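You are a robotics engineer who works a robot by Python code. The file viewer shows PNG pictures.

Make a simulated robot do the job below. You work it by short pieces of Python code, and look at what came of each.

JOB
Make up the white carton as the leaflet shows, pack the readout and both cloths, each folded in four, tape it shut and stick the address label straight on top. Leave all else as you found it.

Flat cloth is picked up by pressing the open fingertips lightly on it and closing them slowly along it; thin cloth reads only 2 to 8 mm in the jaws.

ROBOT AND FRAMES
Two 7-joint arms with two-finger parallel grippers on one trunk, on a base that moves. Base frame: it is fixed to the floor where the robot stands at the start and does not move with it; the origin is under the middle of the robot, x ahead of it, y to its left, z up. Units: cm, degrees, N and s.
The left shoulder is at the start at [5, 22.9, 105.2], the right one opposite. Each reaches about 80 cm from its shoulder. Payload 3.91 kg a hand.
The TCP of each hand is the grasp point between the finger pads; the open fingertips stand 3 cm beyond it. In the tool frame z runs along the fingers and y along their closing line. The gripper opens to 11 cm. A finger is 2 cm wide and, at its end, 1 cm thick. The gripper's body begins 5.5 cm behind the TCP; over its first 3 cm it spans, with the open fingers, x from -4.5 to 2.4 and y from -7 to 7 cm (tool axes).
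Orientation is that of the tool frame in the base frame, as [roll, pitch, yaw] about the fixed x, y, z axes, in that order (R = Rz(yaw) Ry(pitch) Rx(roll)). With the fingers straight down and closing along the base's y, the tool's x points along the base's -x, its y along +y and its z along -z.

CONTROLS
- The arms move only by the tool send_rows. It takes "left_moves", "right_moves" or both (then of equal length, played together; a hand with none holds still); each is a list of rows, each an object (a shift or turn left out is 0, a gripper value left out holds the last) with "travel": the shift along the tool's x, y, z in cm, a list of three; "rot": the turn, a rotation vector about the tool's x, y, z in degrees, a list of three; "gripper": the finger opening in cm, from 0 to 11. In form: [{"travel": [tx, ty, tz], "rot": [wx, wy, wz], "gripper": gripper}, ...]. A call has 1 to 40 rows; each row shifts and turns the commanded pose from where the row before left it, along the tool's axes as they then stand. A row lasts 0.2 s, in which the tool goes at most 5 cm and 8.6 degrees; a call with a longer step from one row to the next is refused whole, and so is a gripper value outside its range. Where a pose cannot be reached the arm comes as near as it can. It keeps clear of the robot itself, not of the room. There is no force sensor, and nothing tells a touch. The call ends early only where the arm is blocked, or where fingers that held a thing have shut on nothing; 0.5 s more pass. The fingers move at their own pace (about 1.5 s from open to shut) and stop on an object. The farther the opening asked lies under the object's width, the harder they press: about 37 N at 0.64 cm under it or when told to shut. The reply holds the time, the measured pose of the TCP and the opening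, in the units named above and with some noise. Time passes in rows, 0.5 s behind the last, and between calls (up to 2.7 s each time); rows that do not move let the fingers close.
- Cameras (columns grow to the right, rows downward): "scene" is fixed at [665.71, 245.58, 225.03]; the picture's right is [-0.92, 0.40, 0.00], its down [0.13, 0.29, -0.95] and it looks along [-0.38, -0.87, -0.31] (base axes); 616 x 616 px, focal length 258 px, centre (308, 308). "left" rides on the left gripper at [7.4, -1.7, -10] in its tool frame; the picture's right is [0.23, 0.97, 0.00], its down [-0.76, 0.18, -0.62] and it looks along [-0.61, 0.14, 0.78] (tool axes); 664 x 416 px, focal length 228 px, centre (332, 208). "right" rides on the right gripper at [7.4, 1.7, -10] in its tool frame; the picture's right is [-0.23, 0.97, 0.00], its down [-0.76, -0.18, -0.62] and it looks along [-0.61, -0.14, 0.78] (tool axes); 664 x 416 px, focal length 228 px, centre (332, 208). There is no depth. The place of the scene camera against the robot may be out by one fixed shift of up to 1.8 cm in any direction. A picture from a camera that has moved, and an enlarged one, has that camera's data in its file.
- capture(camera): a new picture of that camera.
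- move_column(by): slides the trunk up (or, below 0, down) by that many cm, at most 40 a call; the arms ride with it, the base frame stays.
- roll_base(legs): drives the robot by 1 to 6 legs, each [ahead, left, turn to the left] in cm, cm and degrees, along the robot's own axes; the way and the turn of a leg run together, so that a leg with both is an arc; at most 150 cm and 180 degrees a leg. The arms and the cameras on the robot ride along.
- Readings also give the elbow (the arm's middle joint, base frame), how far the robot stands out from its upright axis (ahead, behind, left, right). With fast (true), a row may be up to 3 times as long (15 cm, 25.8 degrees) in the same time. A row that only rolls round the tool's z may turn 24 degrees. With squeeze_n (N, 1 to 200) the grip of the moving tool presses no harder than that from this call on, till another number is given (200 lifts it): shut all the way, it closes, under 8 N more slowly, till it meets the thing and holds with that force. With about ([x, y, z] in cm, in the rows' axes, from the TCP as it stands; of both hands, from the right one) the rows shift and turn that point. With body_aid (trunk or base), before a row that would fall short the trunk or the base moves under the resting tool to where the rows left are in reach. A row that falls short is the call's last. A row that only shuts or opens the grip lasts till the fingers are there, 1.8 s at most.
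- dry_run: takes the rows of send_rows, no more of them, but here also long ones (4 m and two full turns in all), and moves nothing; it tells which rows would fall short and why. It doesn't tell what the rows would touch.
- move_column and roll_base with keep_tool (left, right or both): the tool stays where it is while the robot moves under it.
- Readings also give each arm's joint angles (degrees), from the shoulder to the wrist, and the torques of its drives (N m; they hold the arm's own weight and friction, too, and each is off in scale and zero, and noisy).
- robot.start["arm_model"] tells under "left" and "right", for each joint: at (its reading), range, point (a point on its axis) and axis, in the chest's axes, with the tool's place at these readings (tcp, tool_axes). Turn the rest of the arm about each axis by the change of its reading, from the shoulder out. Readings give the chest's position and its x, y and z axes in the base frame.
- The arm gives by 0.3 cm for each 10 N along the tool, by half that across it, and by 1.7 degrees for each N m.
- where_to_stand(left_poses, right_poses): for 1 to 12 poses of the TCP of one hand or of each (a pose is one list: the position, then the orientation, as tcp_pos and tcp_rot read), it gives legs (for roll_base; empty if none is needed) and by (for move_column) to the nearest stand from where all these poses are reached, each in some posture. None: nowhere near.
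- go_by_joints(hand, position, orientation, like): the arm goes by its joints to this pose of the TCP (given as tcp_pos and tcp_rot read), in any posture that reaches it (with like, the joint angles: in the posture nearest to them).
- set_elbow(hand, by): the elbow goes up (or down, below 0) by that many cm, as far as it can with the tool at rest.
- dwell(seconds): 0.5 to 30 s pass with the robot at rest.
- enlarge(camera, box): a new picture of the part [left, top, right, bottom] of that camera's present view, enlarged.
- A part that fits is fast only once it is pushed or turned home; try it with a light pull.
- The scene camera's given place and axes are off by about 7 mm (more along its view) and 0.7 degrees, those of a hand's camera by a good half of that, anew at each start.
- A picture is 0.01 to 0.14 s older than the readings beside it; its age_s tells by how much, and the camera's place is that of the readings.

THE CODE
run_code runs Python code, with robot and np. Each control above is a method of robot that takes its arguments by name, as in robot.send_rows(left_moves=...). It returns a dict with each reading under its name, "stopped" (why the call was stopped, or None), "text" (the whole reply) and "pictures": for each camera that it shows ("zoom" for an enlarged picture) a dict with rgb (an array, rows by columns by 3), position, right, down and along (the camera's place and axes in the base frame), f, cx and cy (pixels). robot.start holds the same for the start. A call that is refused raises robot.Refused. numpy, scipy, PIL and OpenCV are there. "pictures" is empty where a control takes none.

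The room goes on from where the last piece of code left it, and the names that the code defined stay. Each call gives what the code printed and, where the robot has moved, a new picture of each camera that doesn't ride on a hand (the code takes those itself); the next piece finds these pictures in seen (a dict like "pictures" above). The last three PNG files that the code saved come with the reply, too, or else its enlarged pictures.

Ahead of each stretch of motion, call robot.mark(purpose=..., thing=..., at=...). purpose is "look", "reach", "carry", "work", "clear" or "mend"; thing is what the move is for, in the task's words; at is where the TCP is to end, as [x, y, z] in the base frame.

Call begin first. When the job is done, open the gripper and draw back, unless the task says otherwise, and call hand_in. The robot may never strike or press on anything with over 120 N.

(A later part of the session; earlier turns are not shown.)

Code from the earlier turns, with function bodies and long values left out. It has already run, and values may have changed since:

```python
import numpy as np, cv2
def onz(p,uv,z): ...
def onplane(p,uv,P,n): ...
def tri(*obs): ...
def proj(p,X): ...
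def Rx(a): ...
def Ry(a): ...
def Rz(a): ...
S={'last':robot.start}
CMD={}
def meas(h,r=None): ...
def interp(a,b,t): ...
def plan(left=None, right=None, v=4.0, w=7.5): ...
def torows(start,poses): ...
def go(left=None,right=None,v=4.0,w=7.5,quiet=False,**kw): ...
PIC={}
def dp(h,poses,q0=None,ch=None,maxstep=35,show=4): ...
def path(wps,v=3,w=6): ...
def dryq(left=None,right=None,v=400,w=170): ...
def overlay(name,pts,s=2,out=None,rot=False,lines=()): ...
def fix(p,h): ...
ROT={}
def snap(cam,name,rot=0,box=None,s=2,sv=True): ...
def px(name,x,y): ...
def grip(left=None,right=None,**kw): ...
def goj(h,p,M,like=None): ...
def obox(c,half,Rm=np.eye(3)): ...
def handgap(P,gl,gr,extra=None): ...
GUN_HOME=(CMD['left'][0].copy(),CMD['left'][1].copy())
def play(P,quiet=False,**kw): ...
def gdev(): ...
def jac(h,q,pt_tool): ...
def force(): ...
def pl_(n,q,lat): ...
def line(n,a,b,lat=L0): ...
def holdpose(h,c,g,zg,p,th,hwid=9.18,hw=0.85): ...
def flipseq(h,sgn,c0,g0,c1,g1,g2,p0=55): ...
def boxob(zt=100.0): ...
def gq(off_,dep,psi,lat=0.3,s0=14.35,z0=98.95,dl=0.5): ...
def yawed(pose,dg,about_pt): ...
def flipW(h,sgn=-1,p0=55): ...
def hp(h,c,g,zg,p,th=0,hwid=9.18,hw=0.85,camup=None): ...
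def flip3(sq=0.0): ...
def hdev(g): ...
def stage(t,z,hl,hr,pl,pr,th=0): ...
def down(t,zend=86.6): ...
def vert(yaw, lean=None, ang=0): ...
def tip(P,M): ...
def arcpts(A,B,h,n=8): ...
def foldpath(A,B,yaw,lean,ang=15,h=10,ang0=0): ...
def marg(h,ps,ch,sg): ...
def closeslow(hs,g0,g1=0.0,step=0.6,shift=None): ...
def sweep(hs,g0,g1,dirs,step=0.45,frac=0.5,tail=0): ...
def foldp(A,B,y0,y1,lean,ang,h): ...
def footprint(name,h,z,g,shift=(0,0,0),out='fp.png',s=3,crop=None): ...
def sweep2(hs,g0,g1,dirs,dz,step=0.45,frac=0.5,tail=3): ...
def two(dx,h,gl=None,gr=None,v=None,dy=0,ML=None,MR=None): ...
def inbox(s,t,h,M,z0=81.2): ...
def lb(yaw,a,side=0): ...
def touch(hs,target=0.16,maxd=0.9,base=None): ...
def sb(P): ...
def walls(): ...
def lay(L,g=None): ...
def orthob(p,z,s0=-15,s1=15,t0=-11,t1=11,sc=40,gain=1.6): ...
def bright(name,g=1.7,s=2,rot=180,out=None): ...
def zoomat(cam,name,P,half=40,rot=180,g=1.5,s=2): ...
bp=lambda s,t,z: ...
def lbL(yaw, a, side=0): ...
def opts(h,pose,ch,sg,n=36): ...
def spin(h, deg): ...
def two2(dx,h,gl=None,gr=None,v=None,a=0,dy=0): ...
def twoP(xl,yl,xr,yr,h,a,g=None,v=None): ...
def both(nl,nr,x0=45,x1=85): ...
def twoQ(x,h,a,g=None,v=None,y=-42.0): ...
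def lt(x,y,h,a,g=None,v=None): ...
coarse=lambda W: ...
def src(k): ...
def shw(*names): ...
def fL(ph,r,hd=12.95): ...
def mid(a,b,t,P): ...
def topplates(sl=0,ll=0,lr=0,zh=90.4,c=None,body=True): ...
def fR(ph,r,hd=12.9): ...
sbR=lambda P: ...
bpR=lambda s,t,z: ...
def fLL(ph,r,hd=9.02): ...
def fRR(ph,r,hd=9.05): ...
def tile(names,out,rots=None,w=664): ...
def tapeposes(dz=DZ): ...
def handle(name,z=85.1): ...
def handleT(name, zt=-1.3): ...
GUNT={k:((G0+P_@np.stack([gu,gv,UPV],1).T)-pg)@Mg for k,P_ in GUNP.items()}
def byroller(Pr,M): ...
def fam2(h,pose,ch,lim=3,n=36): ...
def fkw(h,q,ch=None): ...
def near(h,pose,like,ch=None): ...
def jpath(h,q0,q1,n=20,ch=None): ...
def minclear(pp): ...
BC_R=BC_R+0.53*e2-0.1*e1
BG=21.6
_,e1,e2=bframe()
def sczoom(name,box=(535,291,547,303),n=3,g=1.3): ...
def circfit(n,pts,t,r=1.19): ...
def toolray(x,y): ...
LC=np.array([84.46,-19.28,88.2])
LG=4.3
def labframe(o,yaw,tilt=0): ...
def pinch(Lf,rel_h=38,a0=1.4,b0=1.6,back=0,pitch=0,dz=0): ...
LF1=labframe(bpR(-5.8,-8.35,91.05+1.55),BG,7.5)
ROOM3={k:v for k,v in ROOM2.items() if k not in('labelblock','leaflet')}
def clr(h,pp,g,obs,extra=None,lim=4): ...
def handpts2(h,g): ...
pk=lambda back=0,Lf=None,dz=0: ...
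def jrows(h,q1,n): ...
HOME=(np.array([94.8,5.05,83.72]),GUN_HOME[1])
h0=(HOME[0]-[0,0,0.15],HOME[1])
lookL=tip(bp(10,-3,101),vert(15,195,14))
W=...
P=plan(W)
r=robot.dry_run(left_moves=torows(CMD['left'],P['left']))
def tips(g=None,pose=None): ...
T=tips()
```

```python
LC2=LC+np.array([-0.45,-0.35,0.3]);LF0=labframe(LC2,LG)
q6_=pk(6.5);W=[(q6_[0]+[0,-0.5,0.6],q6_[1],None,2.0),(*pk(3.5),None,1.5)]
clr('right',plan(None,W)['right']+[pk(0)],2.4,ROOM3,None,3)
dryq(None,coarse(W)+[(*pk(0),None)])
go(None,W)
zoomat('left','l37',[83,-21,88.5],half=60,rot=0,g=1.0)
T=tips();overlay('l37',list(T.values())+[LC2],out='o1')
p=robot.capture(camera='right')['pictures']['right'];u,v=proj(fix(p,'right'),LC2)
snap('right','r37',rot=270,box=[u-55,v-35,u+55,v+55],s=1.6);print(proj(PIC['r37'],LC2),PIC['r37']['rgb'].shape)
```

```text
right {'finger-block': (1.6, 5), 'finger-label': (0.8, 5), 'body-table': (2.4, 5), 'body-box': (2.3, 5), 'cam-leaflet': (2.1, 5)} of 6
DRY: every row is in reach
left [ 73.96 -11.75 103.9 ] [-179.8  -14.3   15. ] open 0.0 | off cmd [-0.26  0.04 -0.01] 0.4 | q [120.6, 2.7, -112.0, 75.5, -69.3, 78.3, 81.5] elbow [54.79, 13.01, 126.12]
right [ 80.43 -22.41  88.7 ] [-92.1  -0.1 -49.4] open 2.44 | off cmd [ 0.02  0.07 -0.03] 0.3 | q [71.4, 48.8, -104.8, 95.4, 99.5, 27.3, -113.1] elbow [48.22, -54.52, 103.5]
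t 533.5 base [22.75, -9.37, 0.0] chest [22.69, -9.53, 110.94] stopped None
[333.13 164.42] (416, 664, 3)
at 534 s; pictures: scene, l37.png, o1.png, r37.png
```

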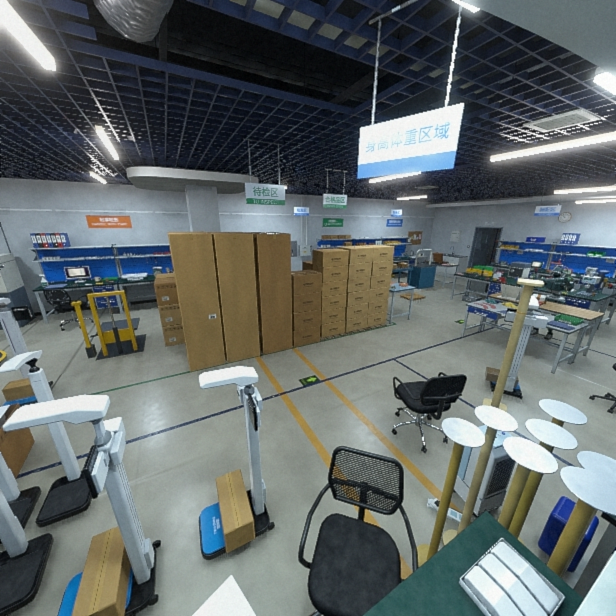

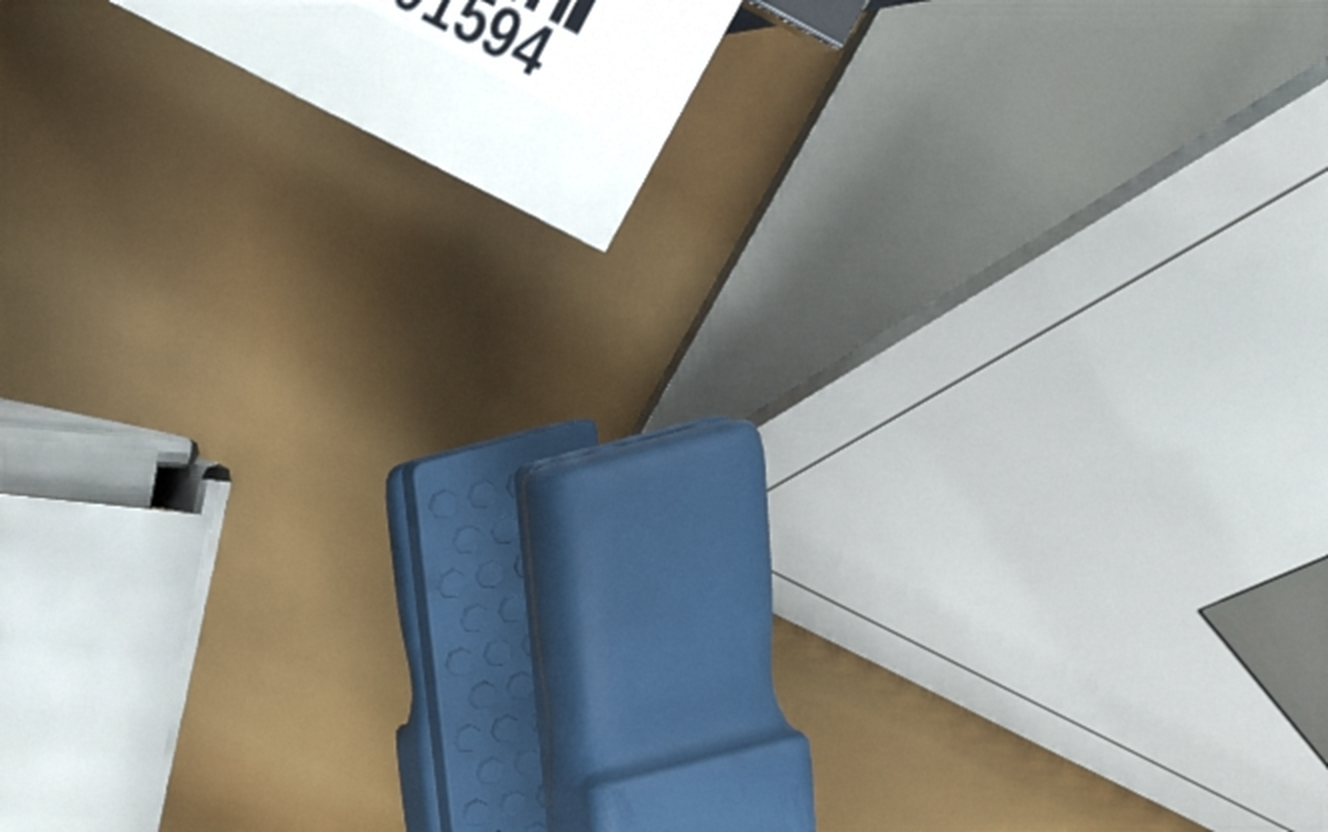

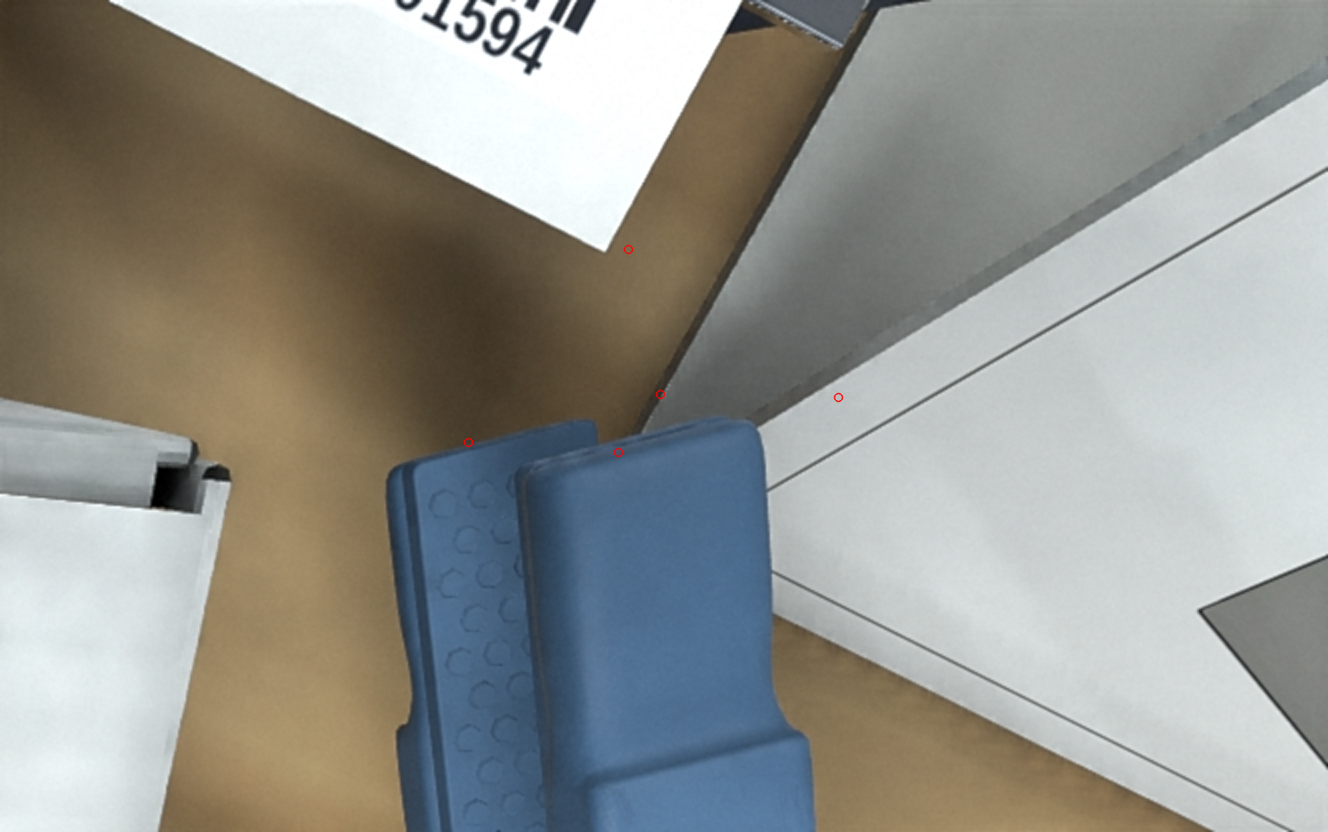

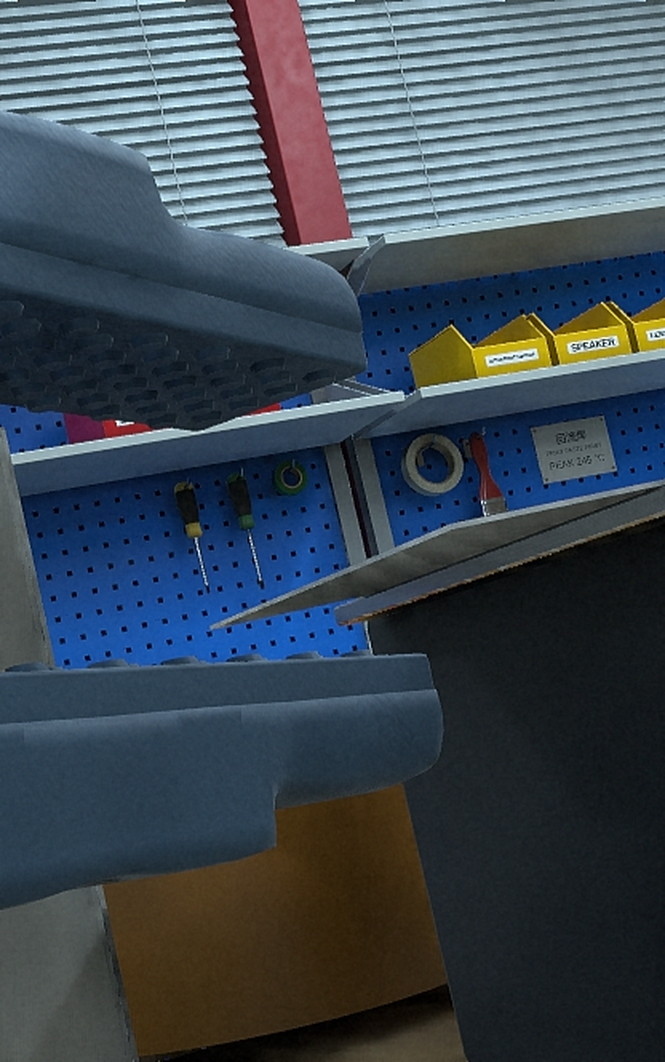

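```python
p,M=meas('right');g=S['last']['right_opening']
def topx(n,X):
    u,v=proj(PIC[n],X);rot,s=ROT[n];H_,W_=PIC[n]['rgb'].shape[:2]
    return (np.array({0:(u,v),180:(W_-u,H_-v),90:(v,W_-u),270:(H_-v,u)}[rot])*s).round()
print('model upper pad corner',topx('r37',p+M@[1,-g/2,3]),'lower',topx('r37',p+M@[1,g/2,3]),'label',topx('r37',LC2),'near-left',topx('r37',LC2+Rz(LG)@[0,7.6,0]))
# left camera: label corner and bar against the fingers
dF=np.mean([onz(*px('l37',*q),T[k][2])-T[k] for k,q in(('loL',(411,463)),('loR',(597,421)),('upL',(533,468)),('upR',(762,423)))],0);print('fingers seen minus told',dF)
cor=onz(*px('l37',606,252),LC2[2])-dF;bar=onz(*px('l37',838,48),LC2[2]-0.2)-dF;e_=onz(*px('l37',110,2),LC2[2])-dF
print('corner',cor,'bar',Rz(-LG)@(bar-cor),'edge dir',np.degrees(np.arctan2(*(e_-cor)[1::-1]))-90)
print('box corner',onz(*px('l37',230,478),90.8)-dF)
```

```text
model upper pad corner [367. 369.] lower [421. 635.] label [403. 533.] near-left [179. 640.]
fingers seen minus told [-0.48  0.49  0.  ]
corner [ 84.37 -19.94  88.5 ] bar [ 2.41 -1.17 -0.2 ] edge dir 4.79855726887908
box corner [ 80.78 -17.07  90.8 ]
at 534 s; pictures: none, as the robot has not moved
```

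```python
LC2=np.array([84.25,-19.82,88.55]);LG=4.5;LF0=labframe(LC2,LG)
go(None,[(*pk(0),1.6,1.2)])
zoomat('left','l38',[84.5,-19.5,88.5],half=50,rot=0,g=1.0)
p=robot.capture(camera='right')['pictures']['right'];u,v=proj(fix(p,'right'),LC2)
snap('right','r38',rot=270,box=[u-55,v-45,u+55,v+45],s=1.6)
```

```text
left [ 73.96 -11.74 103.9 ] [-179.8  -14.3   15. ] open 0.0 | off cmd [-0.26  0.05 -0.01] 0.4 | q [120.6, 2.7, -112.0, 75.5, -69.3, 78.4, 81.5] elbow [54.79, 13.01, 126.12]
right [ 83.34 -20.38  88.69] [-92.    0.  -49.4] open 1.54 | off cmd [0.02 0.03 0.04] 0.1 | q [72.8, 42.7, -105.2, 88.4, 99.6, 26.5, -110.3] elbow [50.57, -51.99, 103.31]
t 534.5 base [22.75, -9.37, 0.0] chest [22.71, -9.52, 110.92] stopped None
at 534 s; pictures: scene, l38.png, r38.png
```

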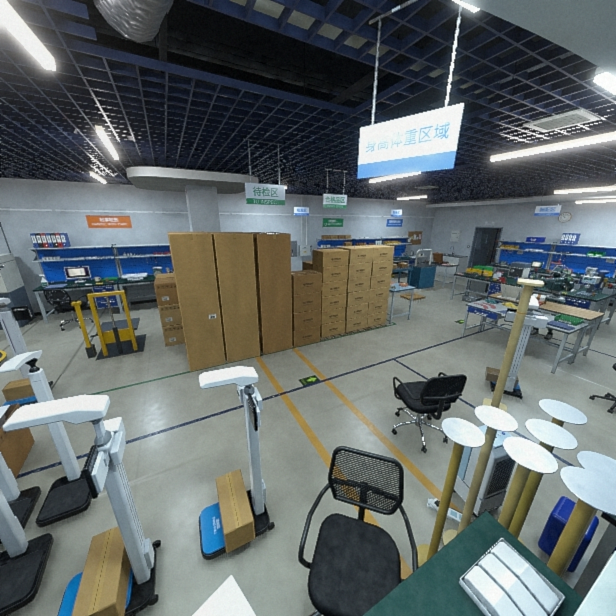

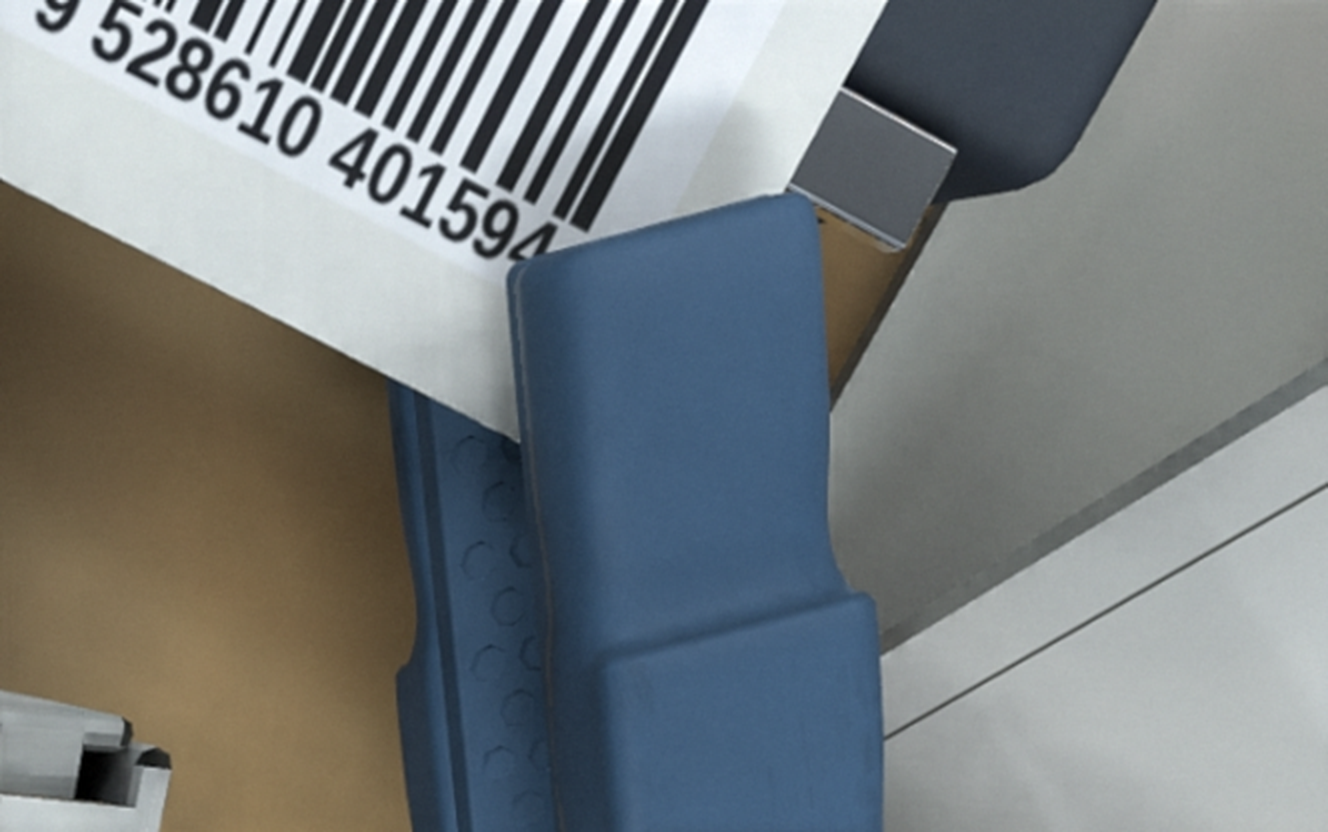

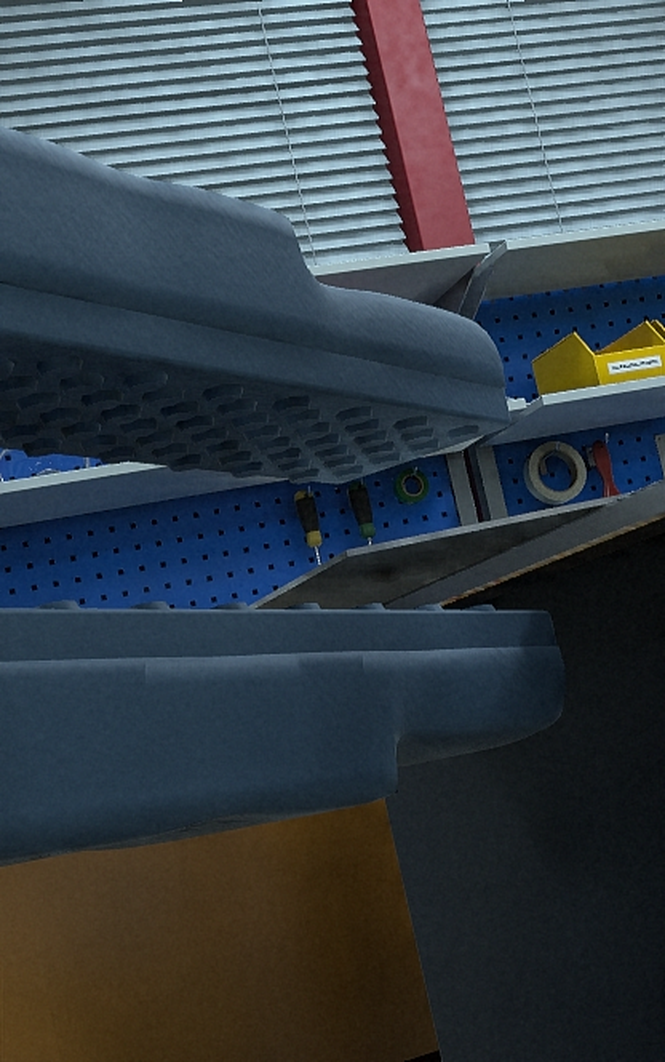

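```python
grip(right=0,squeeze_n=28)
snap('left','l39',0,sv=False)
Ad=Rz(LG)@[1,0,0];P0=CMD['right']
robot.mark(purpose='carry',thing='address label',at=[float(x) for x in pk(0,LF1)[0]])
go(None,[(P0[0]-0.7*Ad+[0,0,0.7],P0[1],None,0.35)])
print(S['last']['right_joint torques'])
snap('left','l40',0,box=[330,0,540,160])
p=robot.capture(camera='right')['pictures']['right'];u,v=proj(fix(p,'right'),LC2)
snap('right','r40',rot=270,box=[u-110,v-110,u+110,v+40],s=1.6)
```

```text
left [ 73.93 -11.75 103.91] [-179.8  -14.3   15. ] open 0.0 | off cmd [-0.29  0.04 -0.  ] 0.4 | q [120.6, 2.7, -112.0, 75.5, -69.3, 78.4, 81.5] elbow [54.79, 13.01, 126.12]
right [ 83.37 -20.4   88.83] [-91.9  -0.1 -49.4] open 0.0 | off cmd [0.05 0.01 0.18] 0.2 | q [72.8, 42.7, -105.1, 88.4, 99.6, 26.6, -110.4] elbow [50.51, -52.0, 103.29]
t 535.4 base [22.75, -9.37, 0.0] chest [22.69, -9.53, 110.92] stopped None
left [ 73.94 -11.76 103.9 ] [-179.8  -14.3   15. ] open 0.0 | off cmd [-0.28  0.03 -0.01] 0.4 | q [120.6, 2.7, -112.0, 75.5, -69.2, 78.4, 81.5] elbow [54.79, 13.01, 126.12]
right [ 82.64 -20.45  89.33] [-92.1   0.  -49.4] open 0.0 | off cmd [ 0.02  0.01 -0.02] 0.1 | q [73.1, 44.1, -104.9, 91.1, 102.3, 26.2, -113.5] elbow [50.11, -52.6, 103.6]
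t 536.4 base [22.75, -9.37, 0.0] chest [22.7, -9.54, 110.92] stopped None
[13.38, 2.29, 5.99, 1.79, -0.21, 0.81, -0.14]
at 536 s; pictures: scene, l40.png, r40.png
```

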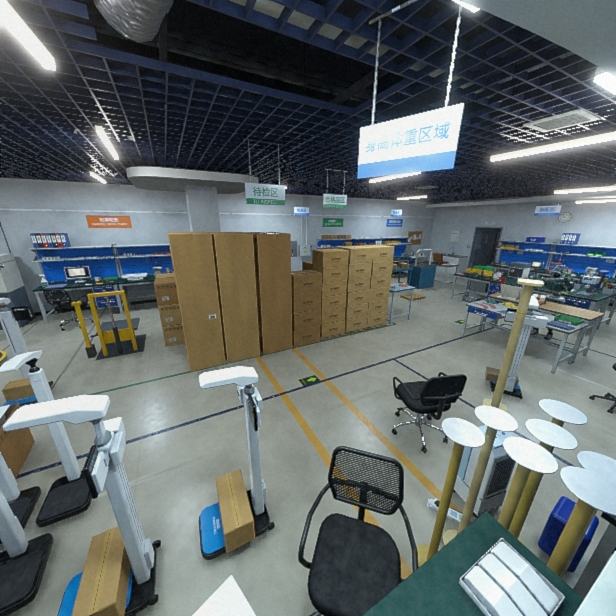

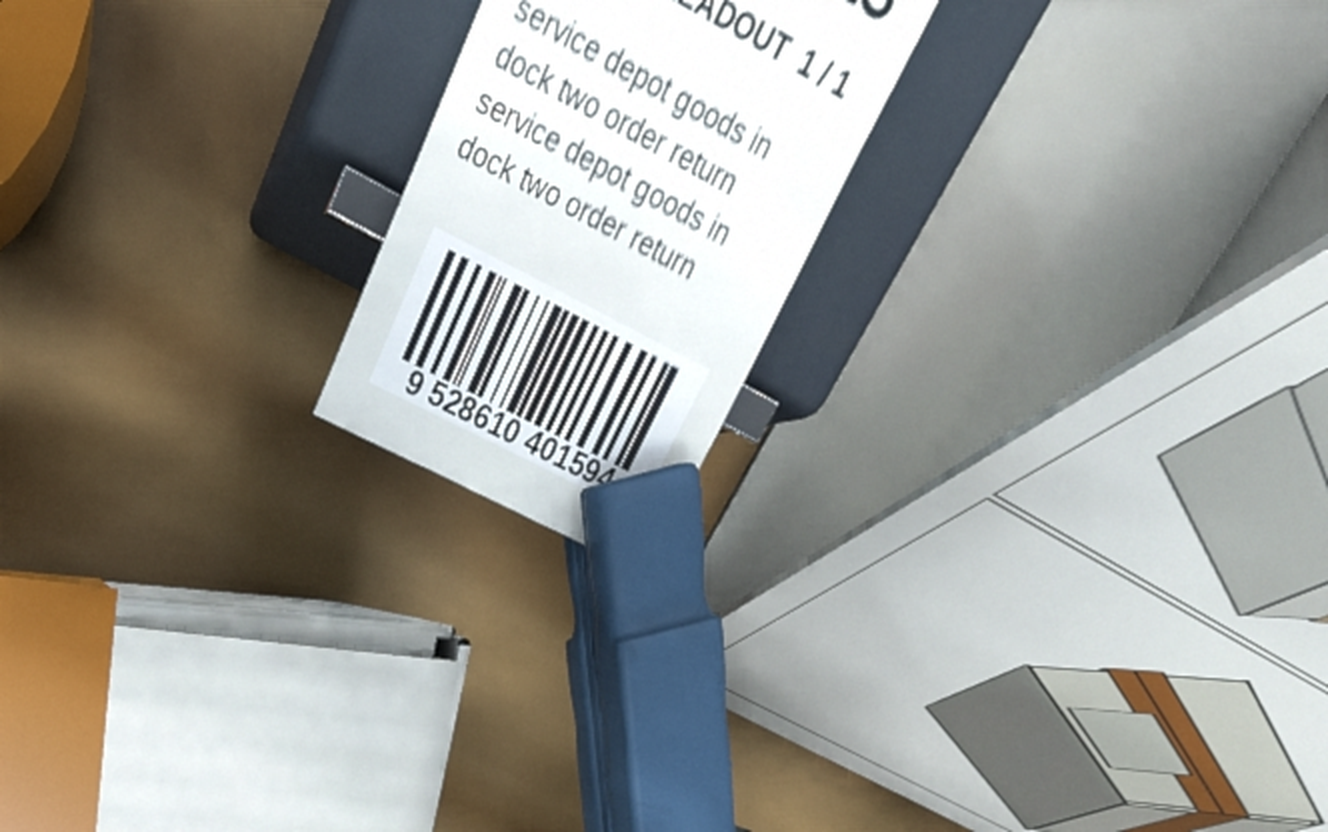

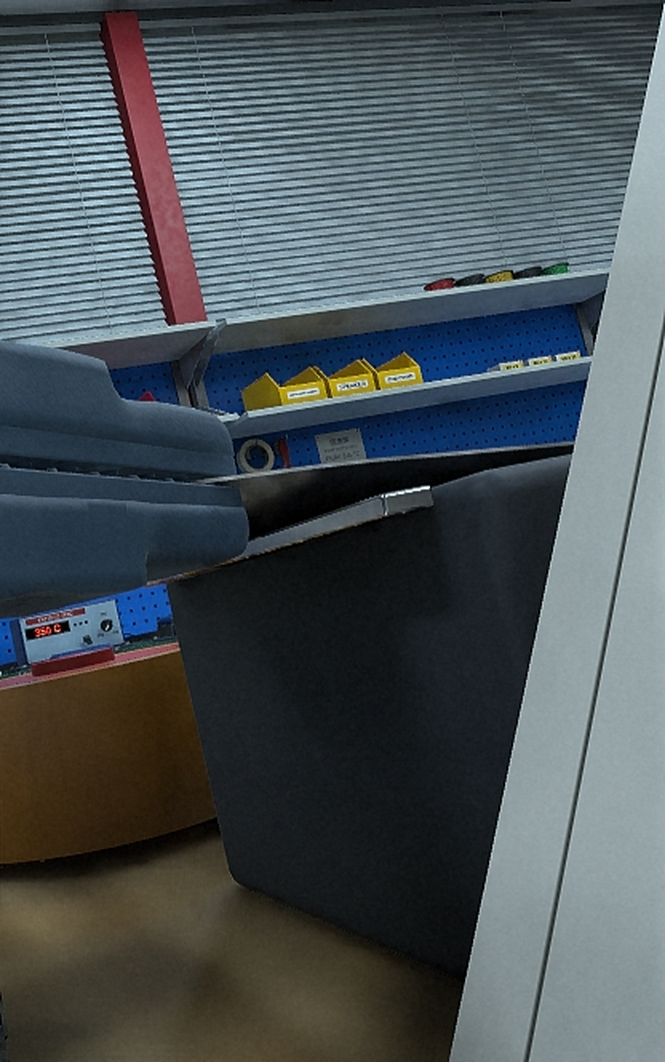

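```python
P1=(P0[0]+np.array([-2.2,-1.2,7.2]),P0[1])
P=plan(None,[(*P1,None,2.0)]);clr('right',P['right'],0,ROOM3,None,2.5)
play(P)
snap('left','l41',0,box=[330,0,600,200])
snap('right','r41',rot=270,s=1.6)
```

```text
right {'finger-label': (1.6, 0)} of 4
left [ 73.95 -11.75 103.89] [-179.8  -14.3   15. ] open 0.0 | off cmd [-0.27  0.04 -0.02] 0.4 | q [120.6, 2.7, -112.0, 75.5, -69.2, 78.4, 81.5] elbow [54.79, 13.01, 126.12]
right [ 81.06 -21.63  95.79] [-91.8   0.1 -49.1] open 0.0 | off cmd [-0.06 -0.02 -0.06] 0.5 | q [79.9, 51.2, -103.6, 101.6, 114.1, 21.3, -122.8] elbow [48.2, -55.4, 106.79]
t 537.7 base [22.75, -9.37, 0.0] chest [22.7, -9.53, 110.91] stopped None
at 538 s; pictures: scene, l41.png, r41.png
```

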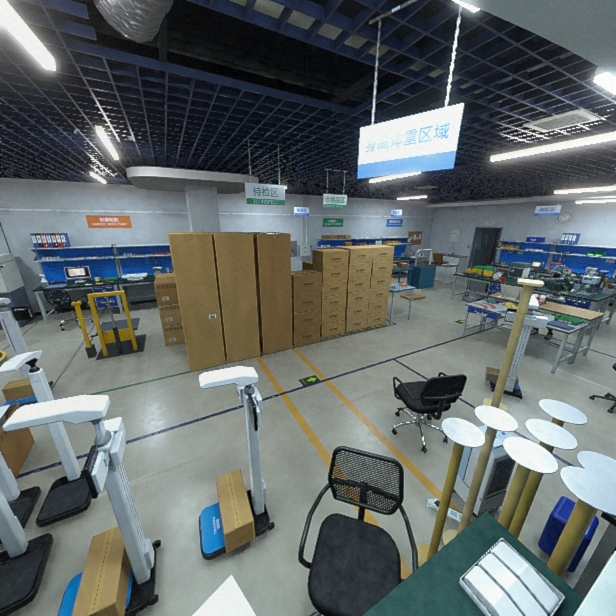

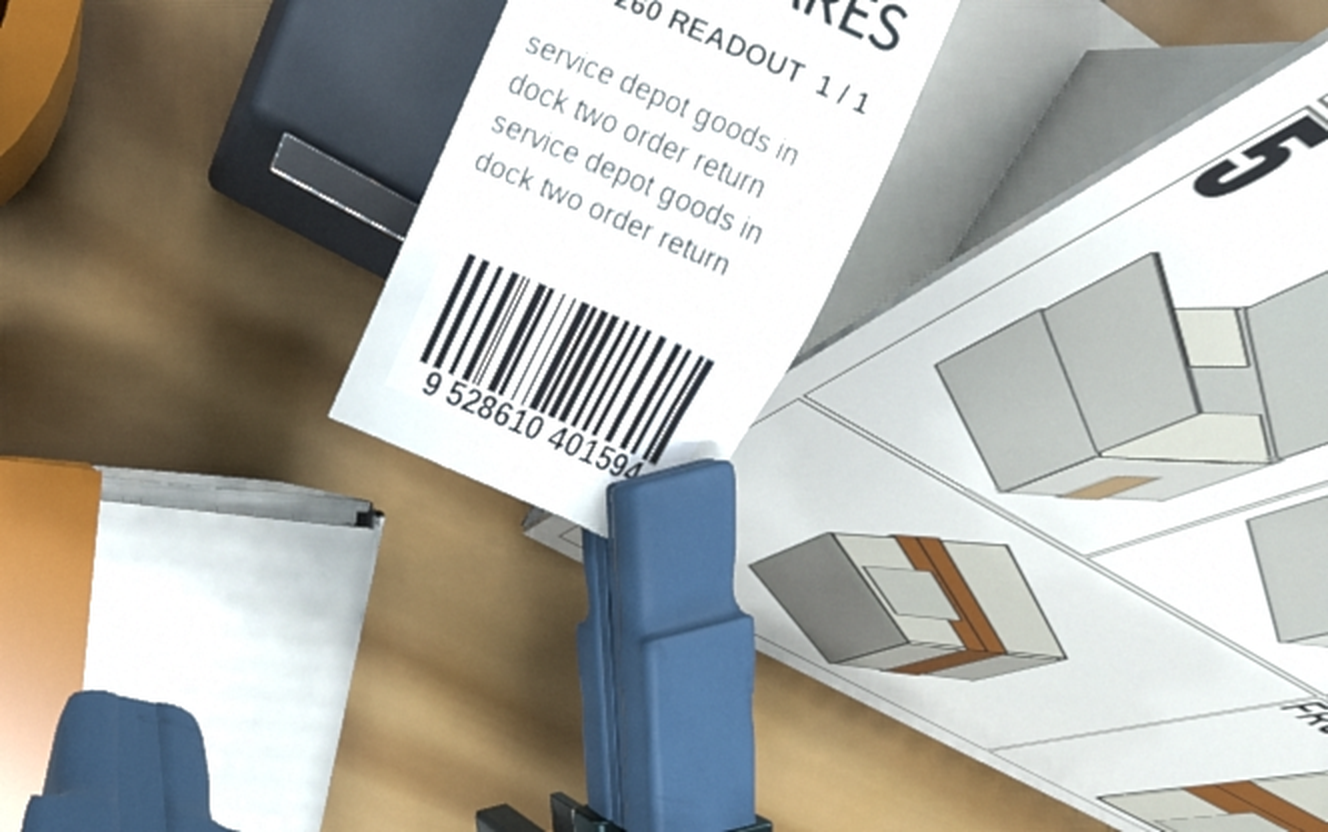

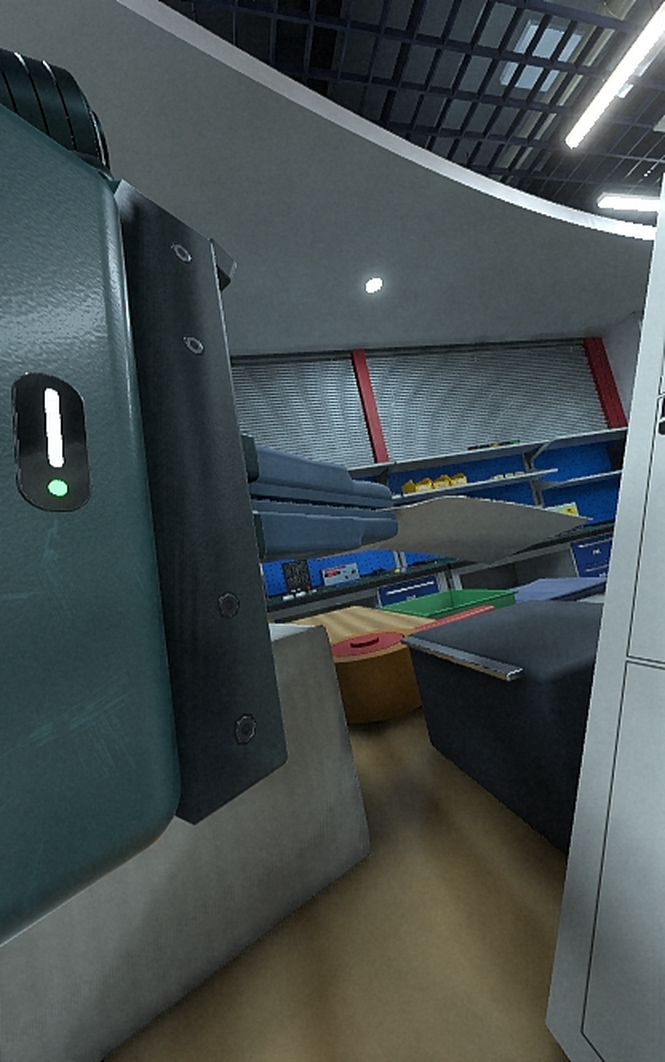

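```python
p=robot.capture(camera='right')['pictures']['right']
snap('right','r42',rot=270,box=[280,20,390,200],s=2)
pm,Mm=meas('right');pp_,Mp_=pk(0)
def labnow(pose=None):
    p,M=pose or meas('right');Rr=M@Mp_.T;return p+Rr@(LF0[0]-pp_),Rr@LF0[1]
o,F=labnow()
for q in((400,507),(455,497),(500,501),(545,509),(588,520)): print((F.T@(onplane(*px('r41',*q),o,F[:,1])-o)).round(2))
print('left edge',[(F.T@(onplane(*px('r41',*q),o+7.6*F[:,1],F[:,1])-o)).round(2) for q in((500,563),(440,555),(365,545))])
print(PIC['r42']['rgb'].shape)
```

```text
[ 2.08  0.   -0.01]
[ 4.66 -0.    0.06]
[ 6.81 -0.   -0.41]
[ 9.07  0.   -1.1 ]
[11.32 -0.   -1.95]
left edge [array([12.28,  7.6 , -3.54]), array([ 8.02,  7.6 , -2.24]), array([ 3.18,  7.6 , -0.77])]
(416, 664, 3)
at 538 s; pictures: r42.png
```

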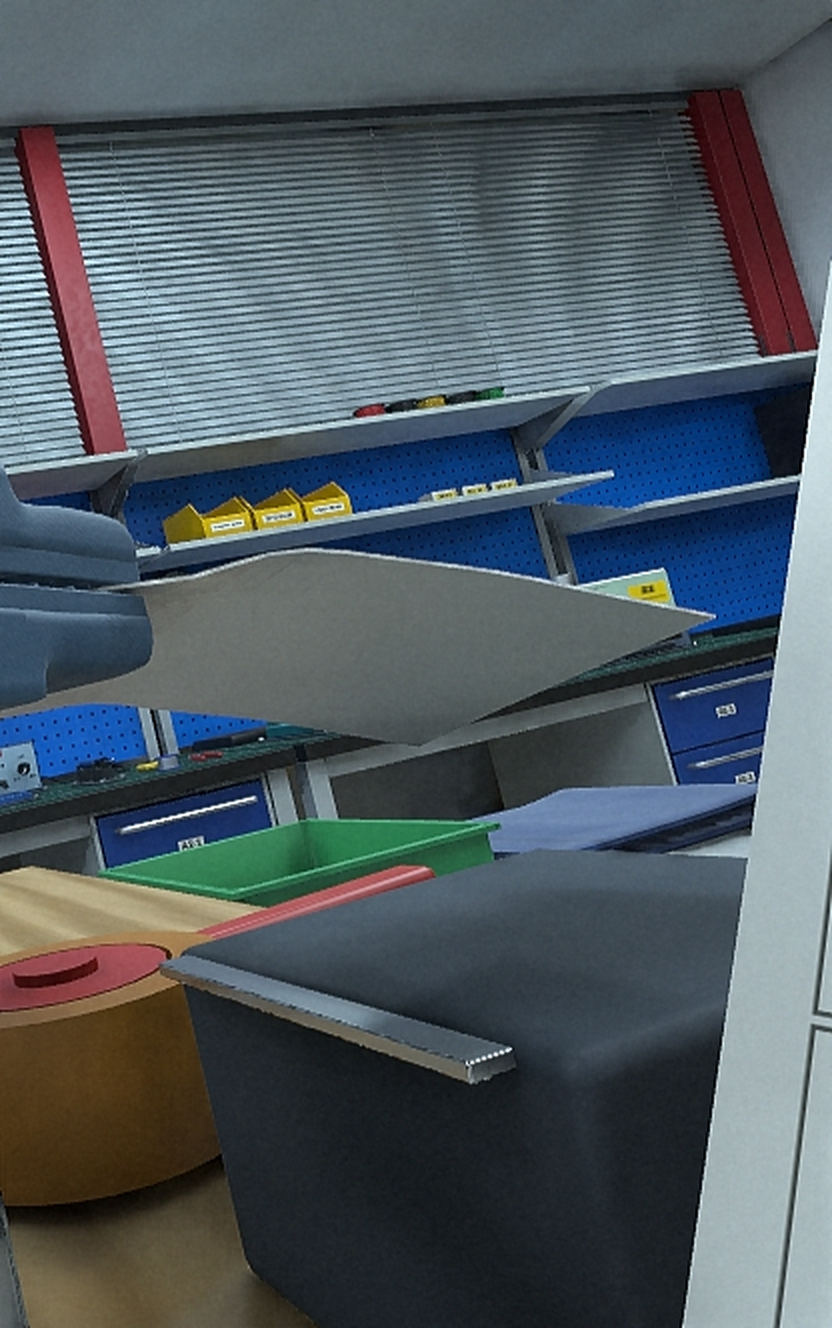

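```python
OFF=np.array([-0.2,-0.55,0.35]);ZT2=91.05+0.35
def labat(h,ds=0,dt=0,dyaw=0,tilt=0,rollL=0):
    o=bpR(-5.8+ds,-8.35+dt,0)+OFF;o[2]=ZT2+h
    return o,Rz(BG+dyaw)@Ry(tilt)@Rx(rollL)
hovLab=pk(0,labat(4.4))
midR=(0.5*(CMD['right'][0]+hovLab[0])+[0.5,-1.2,0.6],interp(CMD['right'],hovLab,0.5)[1])
lookL2=tip(bp(0.5,-6,101),vert(BG,BG+180,12))
wr=[(*midR,None,2.5),(*hovLab,None,2.2)];wl=[(*interp(CMD['left'],lookL2,0.5),11.0),(*lookL2,None)]
P=plan(wl,wr);print(len(P['right']))
OB_=dict(ROOM3);OB_['box']=obox(ROOM3['box'][0]+OFF,ROOM3['box'][1],Rz(BG));OB_.pop('label')
LABT=np.array([(LF0[0]+LF0[1]@np.array(v)-pp_)@Mp_ for v in[(0,7.6,-0.3),(11.3,0,-2),(11.2,7.6,-3.4),(6,7.6,-1.6),(5,0,0.1)]])
clr('right',P['right'],0,OB_,{'label':LABT},4);handgap(P,11,0)
for h in(3,2,1.6): clr('right',[pk(0,labat(h))],0,OB_,None,2)
P2=plan(coarse(wl),coarse(wr)+[(*pk(0,labat(1.6)),None),(*pk(7,labat(2.2)),None)],400,170)
print(robot.dry_run(**{h+'_moves':torows(CMD[h],P2[h]) for h in P2})['text'])
dp('right',path([CMD['right'],midR,hovLab,pk(0,labat(1.6)),pk(7,labat(2.2))]),S['last']['right_joint angles'],show=2);
```

```text
9
right {'finger-box': (2.7, 8), 'body-box': (0.8, 8), 'label-leaflet': (3.7, 0), 'label-box': (1.0, 8)} of 9
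hand to hand (3.3, 3)
right {'finger-box': (1.3, 0), 'body-box': (0.8, 0)} of 1
right {'finger-box': (0.3, 0), 'body-box': (0.3, 0)} of 1
right {'finger-box': (-0.1, 0), 'body-box': (0.3, 0)} of 1
every row is in reach
right way found, least margin 13
   0 [ 81. -22.  96.] [  73.   52.  -94.  102.  119.   17. -132.] [ 47. -56. 105.] 40
   2 [ 77. -23.  96.] [  54.   58.  -72.  110.  121.    7. -142.] [ 43. -58. 101.] 30
   4 [ 72. -24.  96.] [  35.   62.  -52.  117.  114.   -2. -141.] [ 38. -59.  98.] 27
   6 [ 67. -24.  96.] [  13.   60.  -31.  125.  109.  -11. -141.] [ 33. -59.  95.] 19
   8 [ 62. -23.  96.] [  -5.   56.  -13.  131.  109.  -20. -146.] [ 28. -58.  93.] 13
   10 [ 60. -25.  93.] [ -16.   45.   -2.  130.  110.  -32. -154.] [ 24. -54.  89.] 14
   12 [ 58. -29.  94.] [ -26.   39.   14.  131.  115.  -44. -157.] [ 19. -52.  89.] 13
at 538 s; pictures: scene
```

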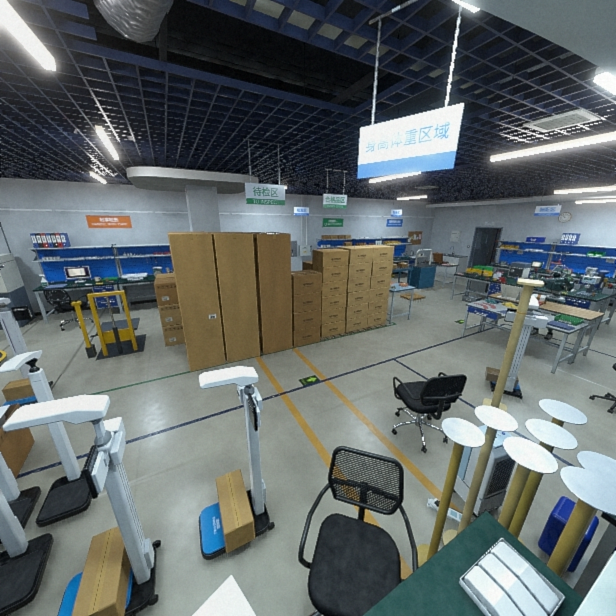

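```python
hovLab=pk(0,labat(4.5,dt=-0.3))
wr=[(*midR,None,2.5),(*hovLab,None,2.0)]
go(wl,wr)
snap('left','l43',0);snap('right','r43',rot=270,box=[230,20,440,260],s=2)
```

```text
left [ 66.45 -18.14 103.91] [180.  -11.8  21.4] open 11.0 | off cmd [-0.16 -0.02 -0.02] 0.3 | q [124.3, -5.5, -109.4, 79.4, -63.2, 79.0, 98.3] elbow [53.41, 8.51, 127.79]
right [ 61.82 -23.8   95.95] [-91.8  -0.4 -32.2] open 0.0 | off cmd [-0.04 -0.05 -0.05] 0.5 | q [77.2, 77.7, -109.8, 130.9, 67.4, 20.2, -92.1] elbow [35.7, -62.32, 108.48]
t 540.8 base [22.75, -9.37, 0.0] chest [22.7, -9.54, 111.04] stopped None
at 541 s; pictures: scene, l43.png, r43.png
```

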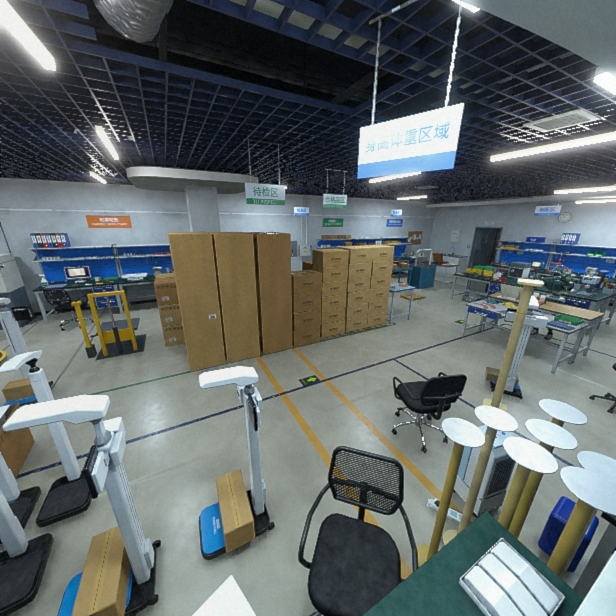

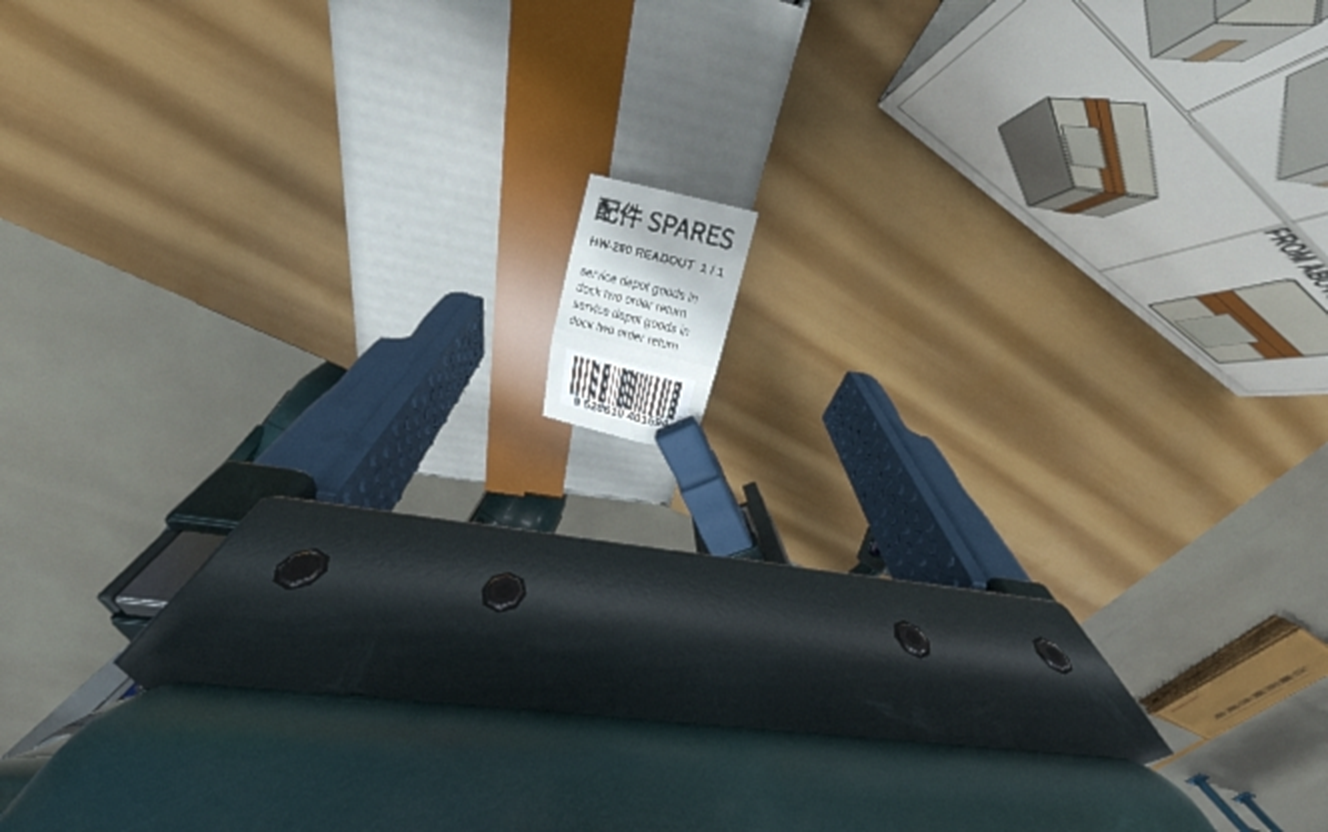

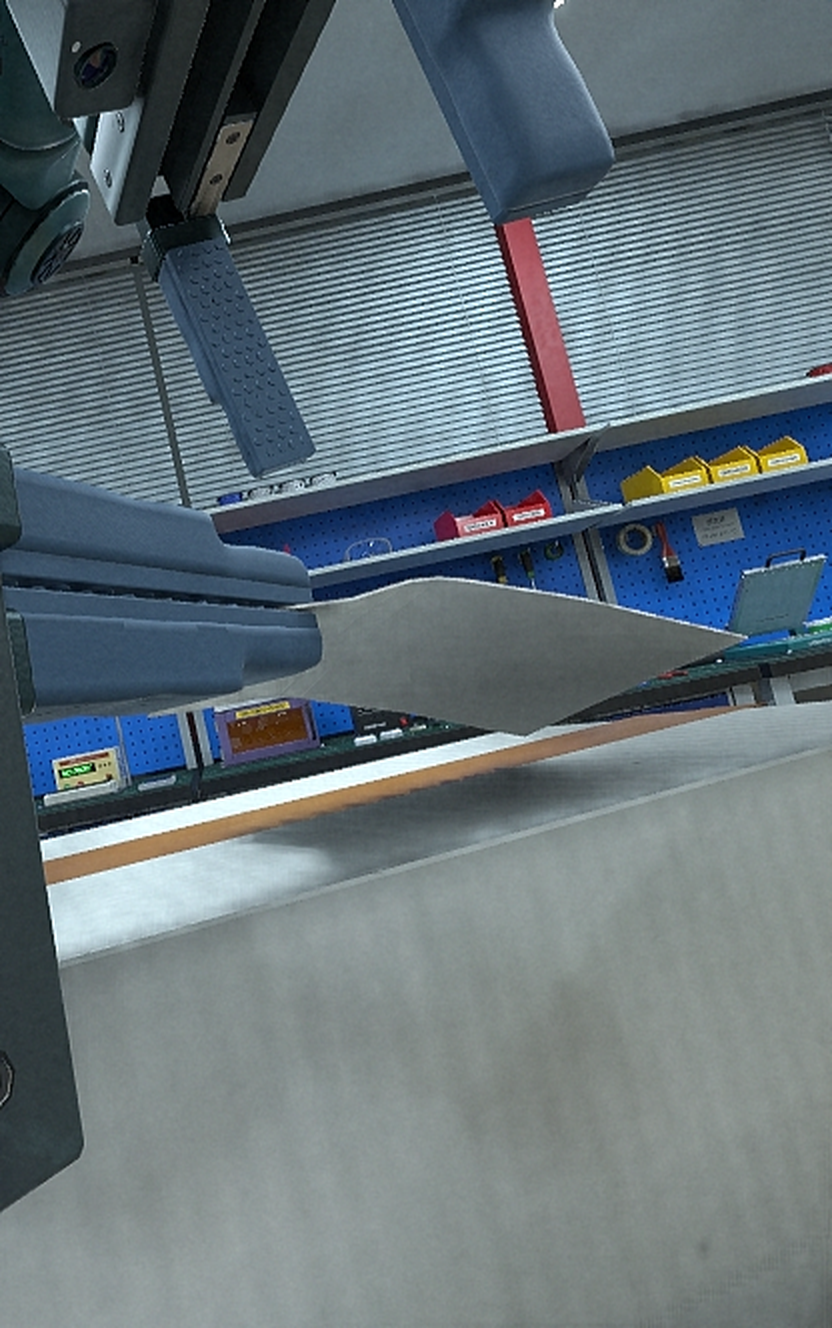

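```python
ZTL=90.7
B={'left edge':[(330,2),(357,355)],'right edge':[(808,10),(762,200),(672,497)],'tape L':[(511,2),(486,490)],'tape R':[(633,2),(610,178),(563,494)],'near end':[(420,474),(668,502)]}
for k,v in B.items(): print(k,[sb(onz(*px('l43',*q),ZTL)) for q in v])
print('far-right flap corner',sb(onz(*px('l43',803,8),ZTL)))
for k,q,dz in(('far-left',(591,175),-3.4),('far-right',(758,213),-2.0),('near-left',(542,414),-0.3),('right edge',(704,420),0),('near edge',(657,441),0)):
    print(k,[sb(onz(*px('l43',*q),ZTL+4.5+dz+e)) for e in(-0.4,0,0.4)])
o,F=labnow()
print('R cam: box edge',[(sbR(onplane(*px('r43',*q),bpR(0,-9.3,0)+OFF,e2))) for q in((60,963),(830,745))])
print('R cam: far corners',sbR(onplane(*px('r43',746,637),o,F[:,1])),sbR(onplane(*px('r43',527,735),o+7.5*F[:,1],F[:,1])),'pinch z',o[2])
print('tri far-left',tri(px('l43',591,175),px('r43',527,735)),'far-right',tri(px('l43',758,213),px('r43',746,637)))
```

```text
left edge [array([ 8.85,  8.8 , 90.7 ]), array([-5.9 ,  8.92, 90.7 ])]
right edge [array([12.84, -9.7 , 90.7 ]), array([ 5.74, -9.99, 90.7 ]), array([-12.  ,  -9.56,  90.7 ])]
tape L [array([10.41,  1.99, 90.7 ]), array([-13.51,   1.98,  90.7 ])]
tape R [array([11.49, -2.7 , 90.7 ]), array([ 5.13, -2.8 , 90.7 ]), array([-12.98,  -2.72,  90.7 ])]
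near end [array([-13.  ,   5.88,  90.7 ]), array([-12.44,  -9.39,  90.7 ])]
far-right flap corner [12.85 -9.48 90.7 ]
far-left [array([ 5.07, -2.  , 91.4 ]), array([ 5.07, -2.04, 91.8 ]), array([ 5.07, -2.07, 92.2 ])]
far-right [array([ 5.15, -9.46, 92.8 ]), array([ 5.15, -9.36, 93.2 ]), array([ 5.15, -9.27, 93.6 ])]
near-left [array([-5.55, -1.42, 94.5 ]), array([-5.34, -1.48, 94.9 ]), array([-5.13, -1.53, 95.3 ])]
right edge [array([-4.26, -9.16, 94.8 ]), array([-4.07, -9.06, 95.2 ]), array([-3.88, -8.96, 95.6 ])]
near edge [array([-5.84, -7.15, 94.8 ]), array([-5.62, -7.09, 95.2 ]), array([-5.4 , -7.02, 95.6 ])]
R cam: box edge [array([-9.97, -9.74, 90.91]), array([ 6.03, -9.74, 91.26])]
R cam: far corners [ 5.44 -9.08 93.75] [ 5.36 -1.59 92.08] pinch z 95.8502205940925
tri far-left (array([ 70.13, -12.59,  92.15]), [0.15, 0.15]) far-right (array([ 72.84, -19.27,  93.72]), [0.16, 0.16])
at 541 s; pictures: none, as the robot has not moved
```

```python
OB_['box']=obox([BC_R[0]+OFF[0]+0.1,BC_R[1]+OFF[1],85.85],[13.15,9.3,5.25],Rz(BG))
a1=pk(0,labat(3.9,ds=0.2,dt=0.1,dyaw=1.4,tilt=0.5));a2=pk(0,labat(1.75,ds=0.0,dt=0.03,dyaw=1.4,tilt=3))
clr('right',[a1,a2],0,OB_,None,2)
go(None,[(*a1,None,0.5),(*a2,None,0.5)])
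snap('left','l44',0,box=[230,50,420,270]);snap('right','r44',rot=270,box=[230,20,440,260],s=2)
```

```text
right {'finger-box': (0.6, 1), 'body-box': (0.6, 1)} of 2
left [ 66.45 -18.14 103.91] [180.  -11.8  21.4] open 11.0 | off cmd [-0.16 -0.02 -0.02] 0.3 | q [124.3, -5.5, -109.4, 79.4, -63.2, 79.0, 98.3] elbow [53.41, 8.51, 127.79]
right [ 61.76 -23.56  93.18] [-94.    1.4 -30.9] open 0.0 | off cmd [-0.   -0.1  -0.13] 0.6 | q [75.5, 75.4, -111.6, 128.0, 63.4, 20.8, -88.7] elbow [36.79, -62.01, 107.9]
t 542.5 base [22.75, -9.37, 0.0] chest [22.7, -9.54, 111.03] stopped None
at 543 s; pictures: scene, l44.png, r44.png
```

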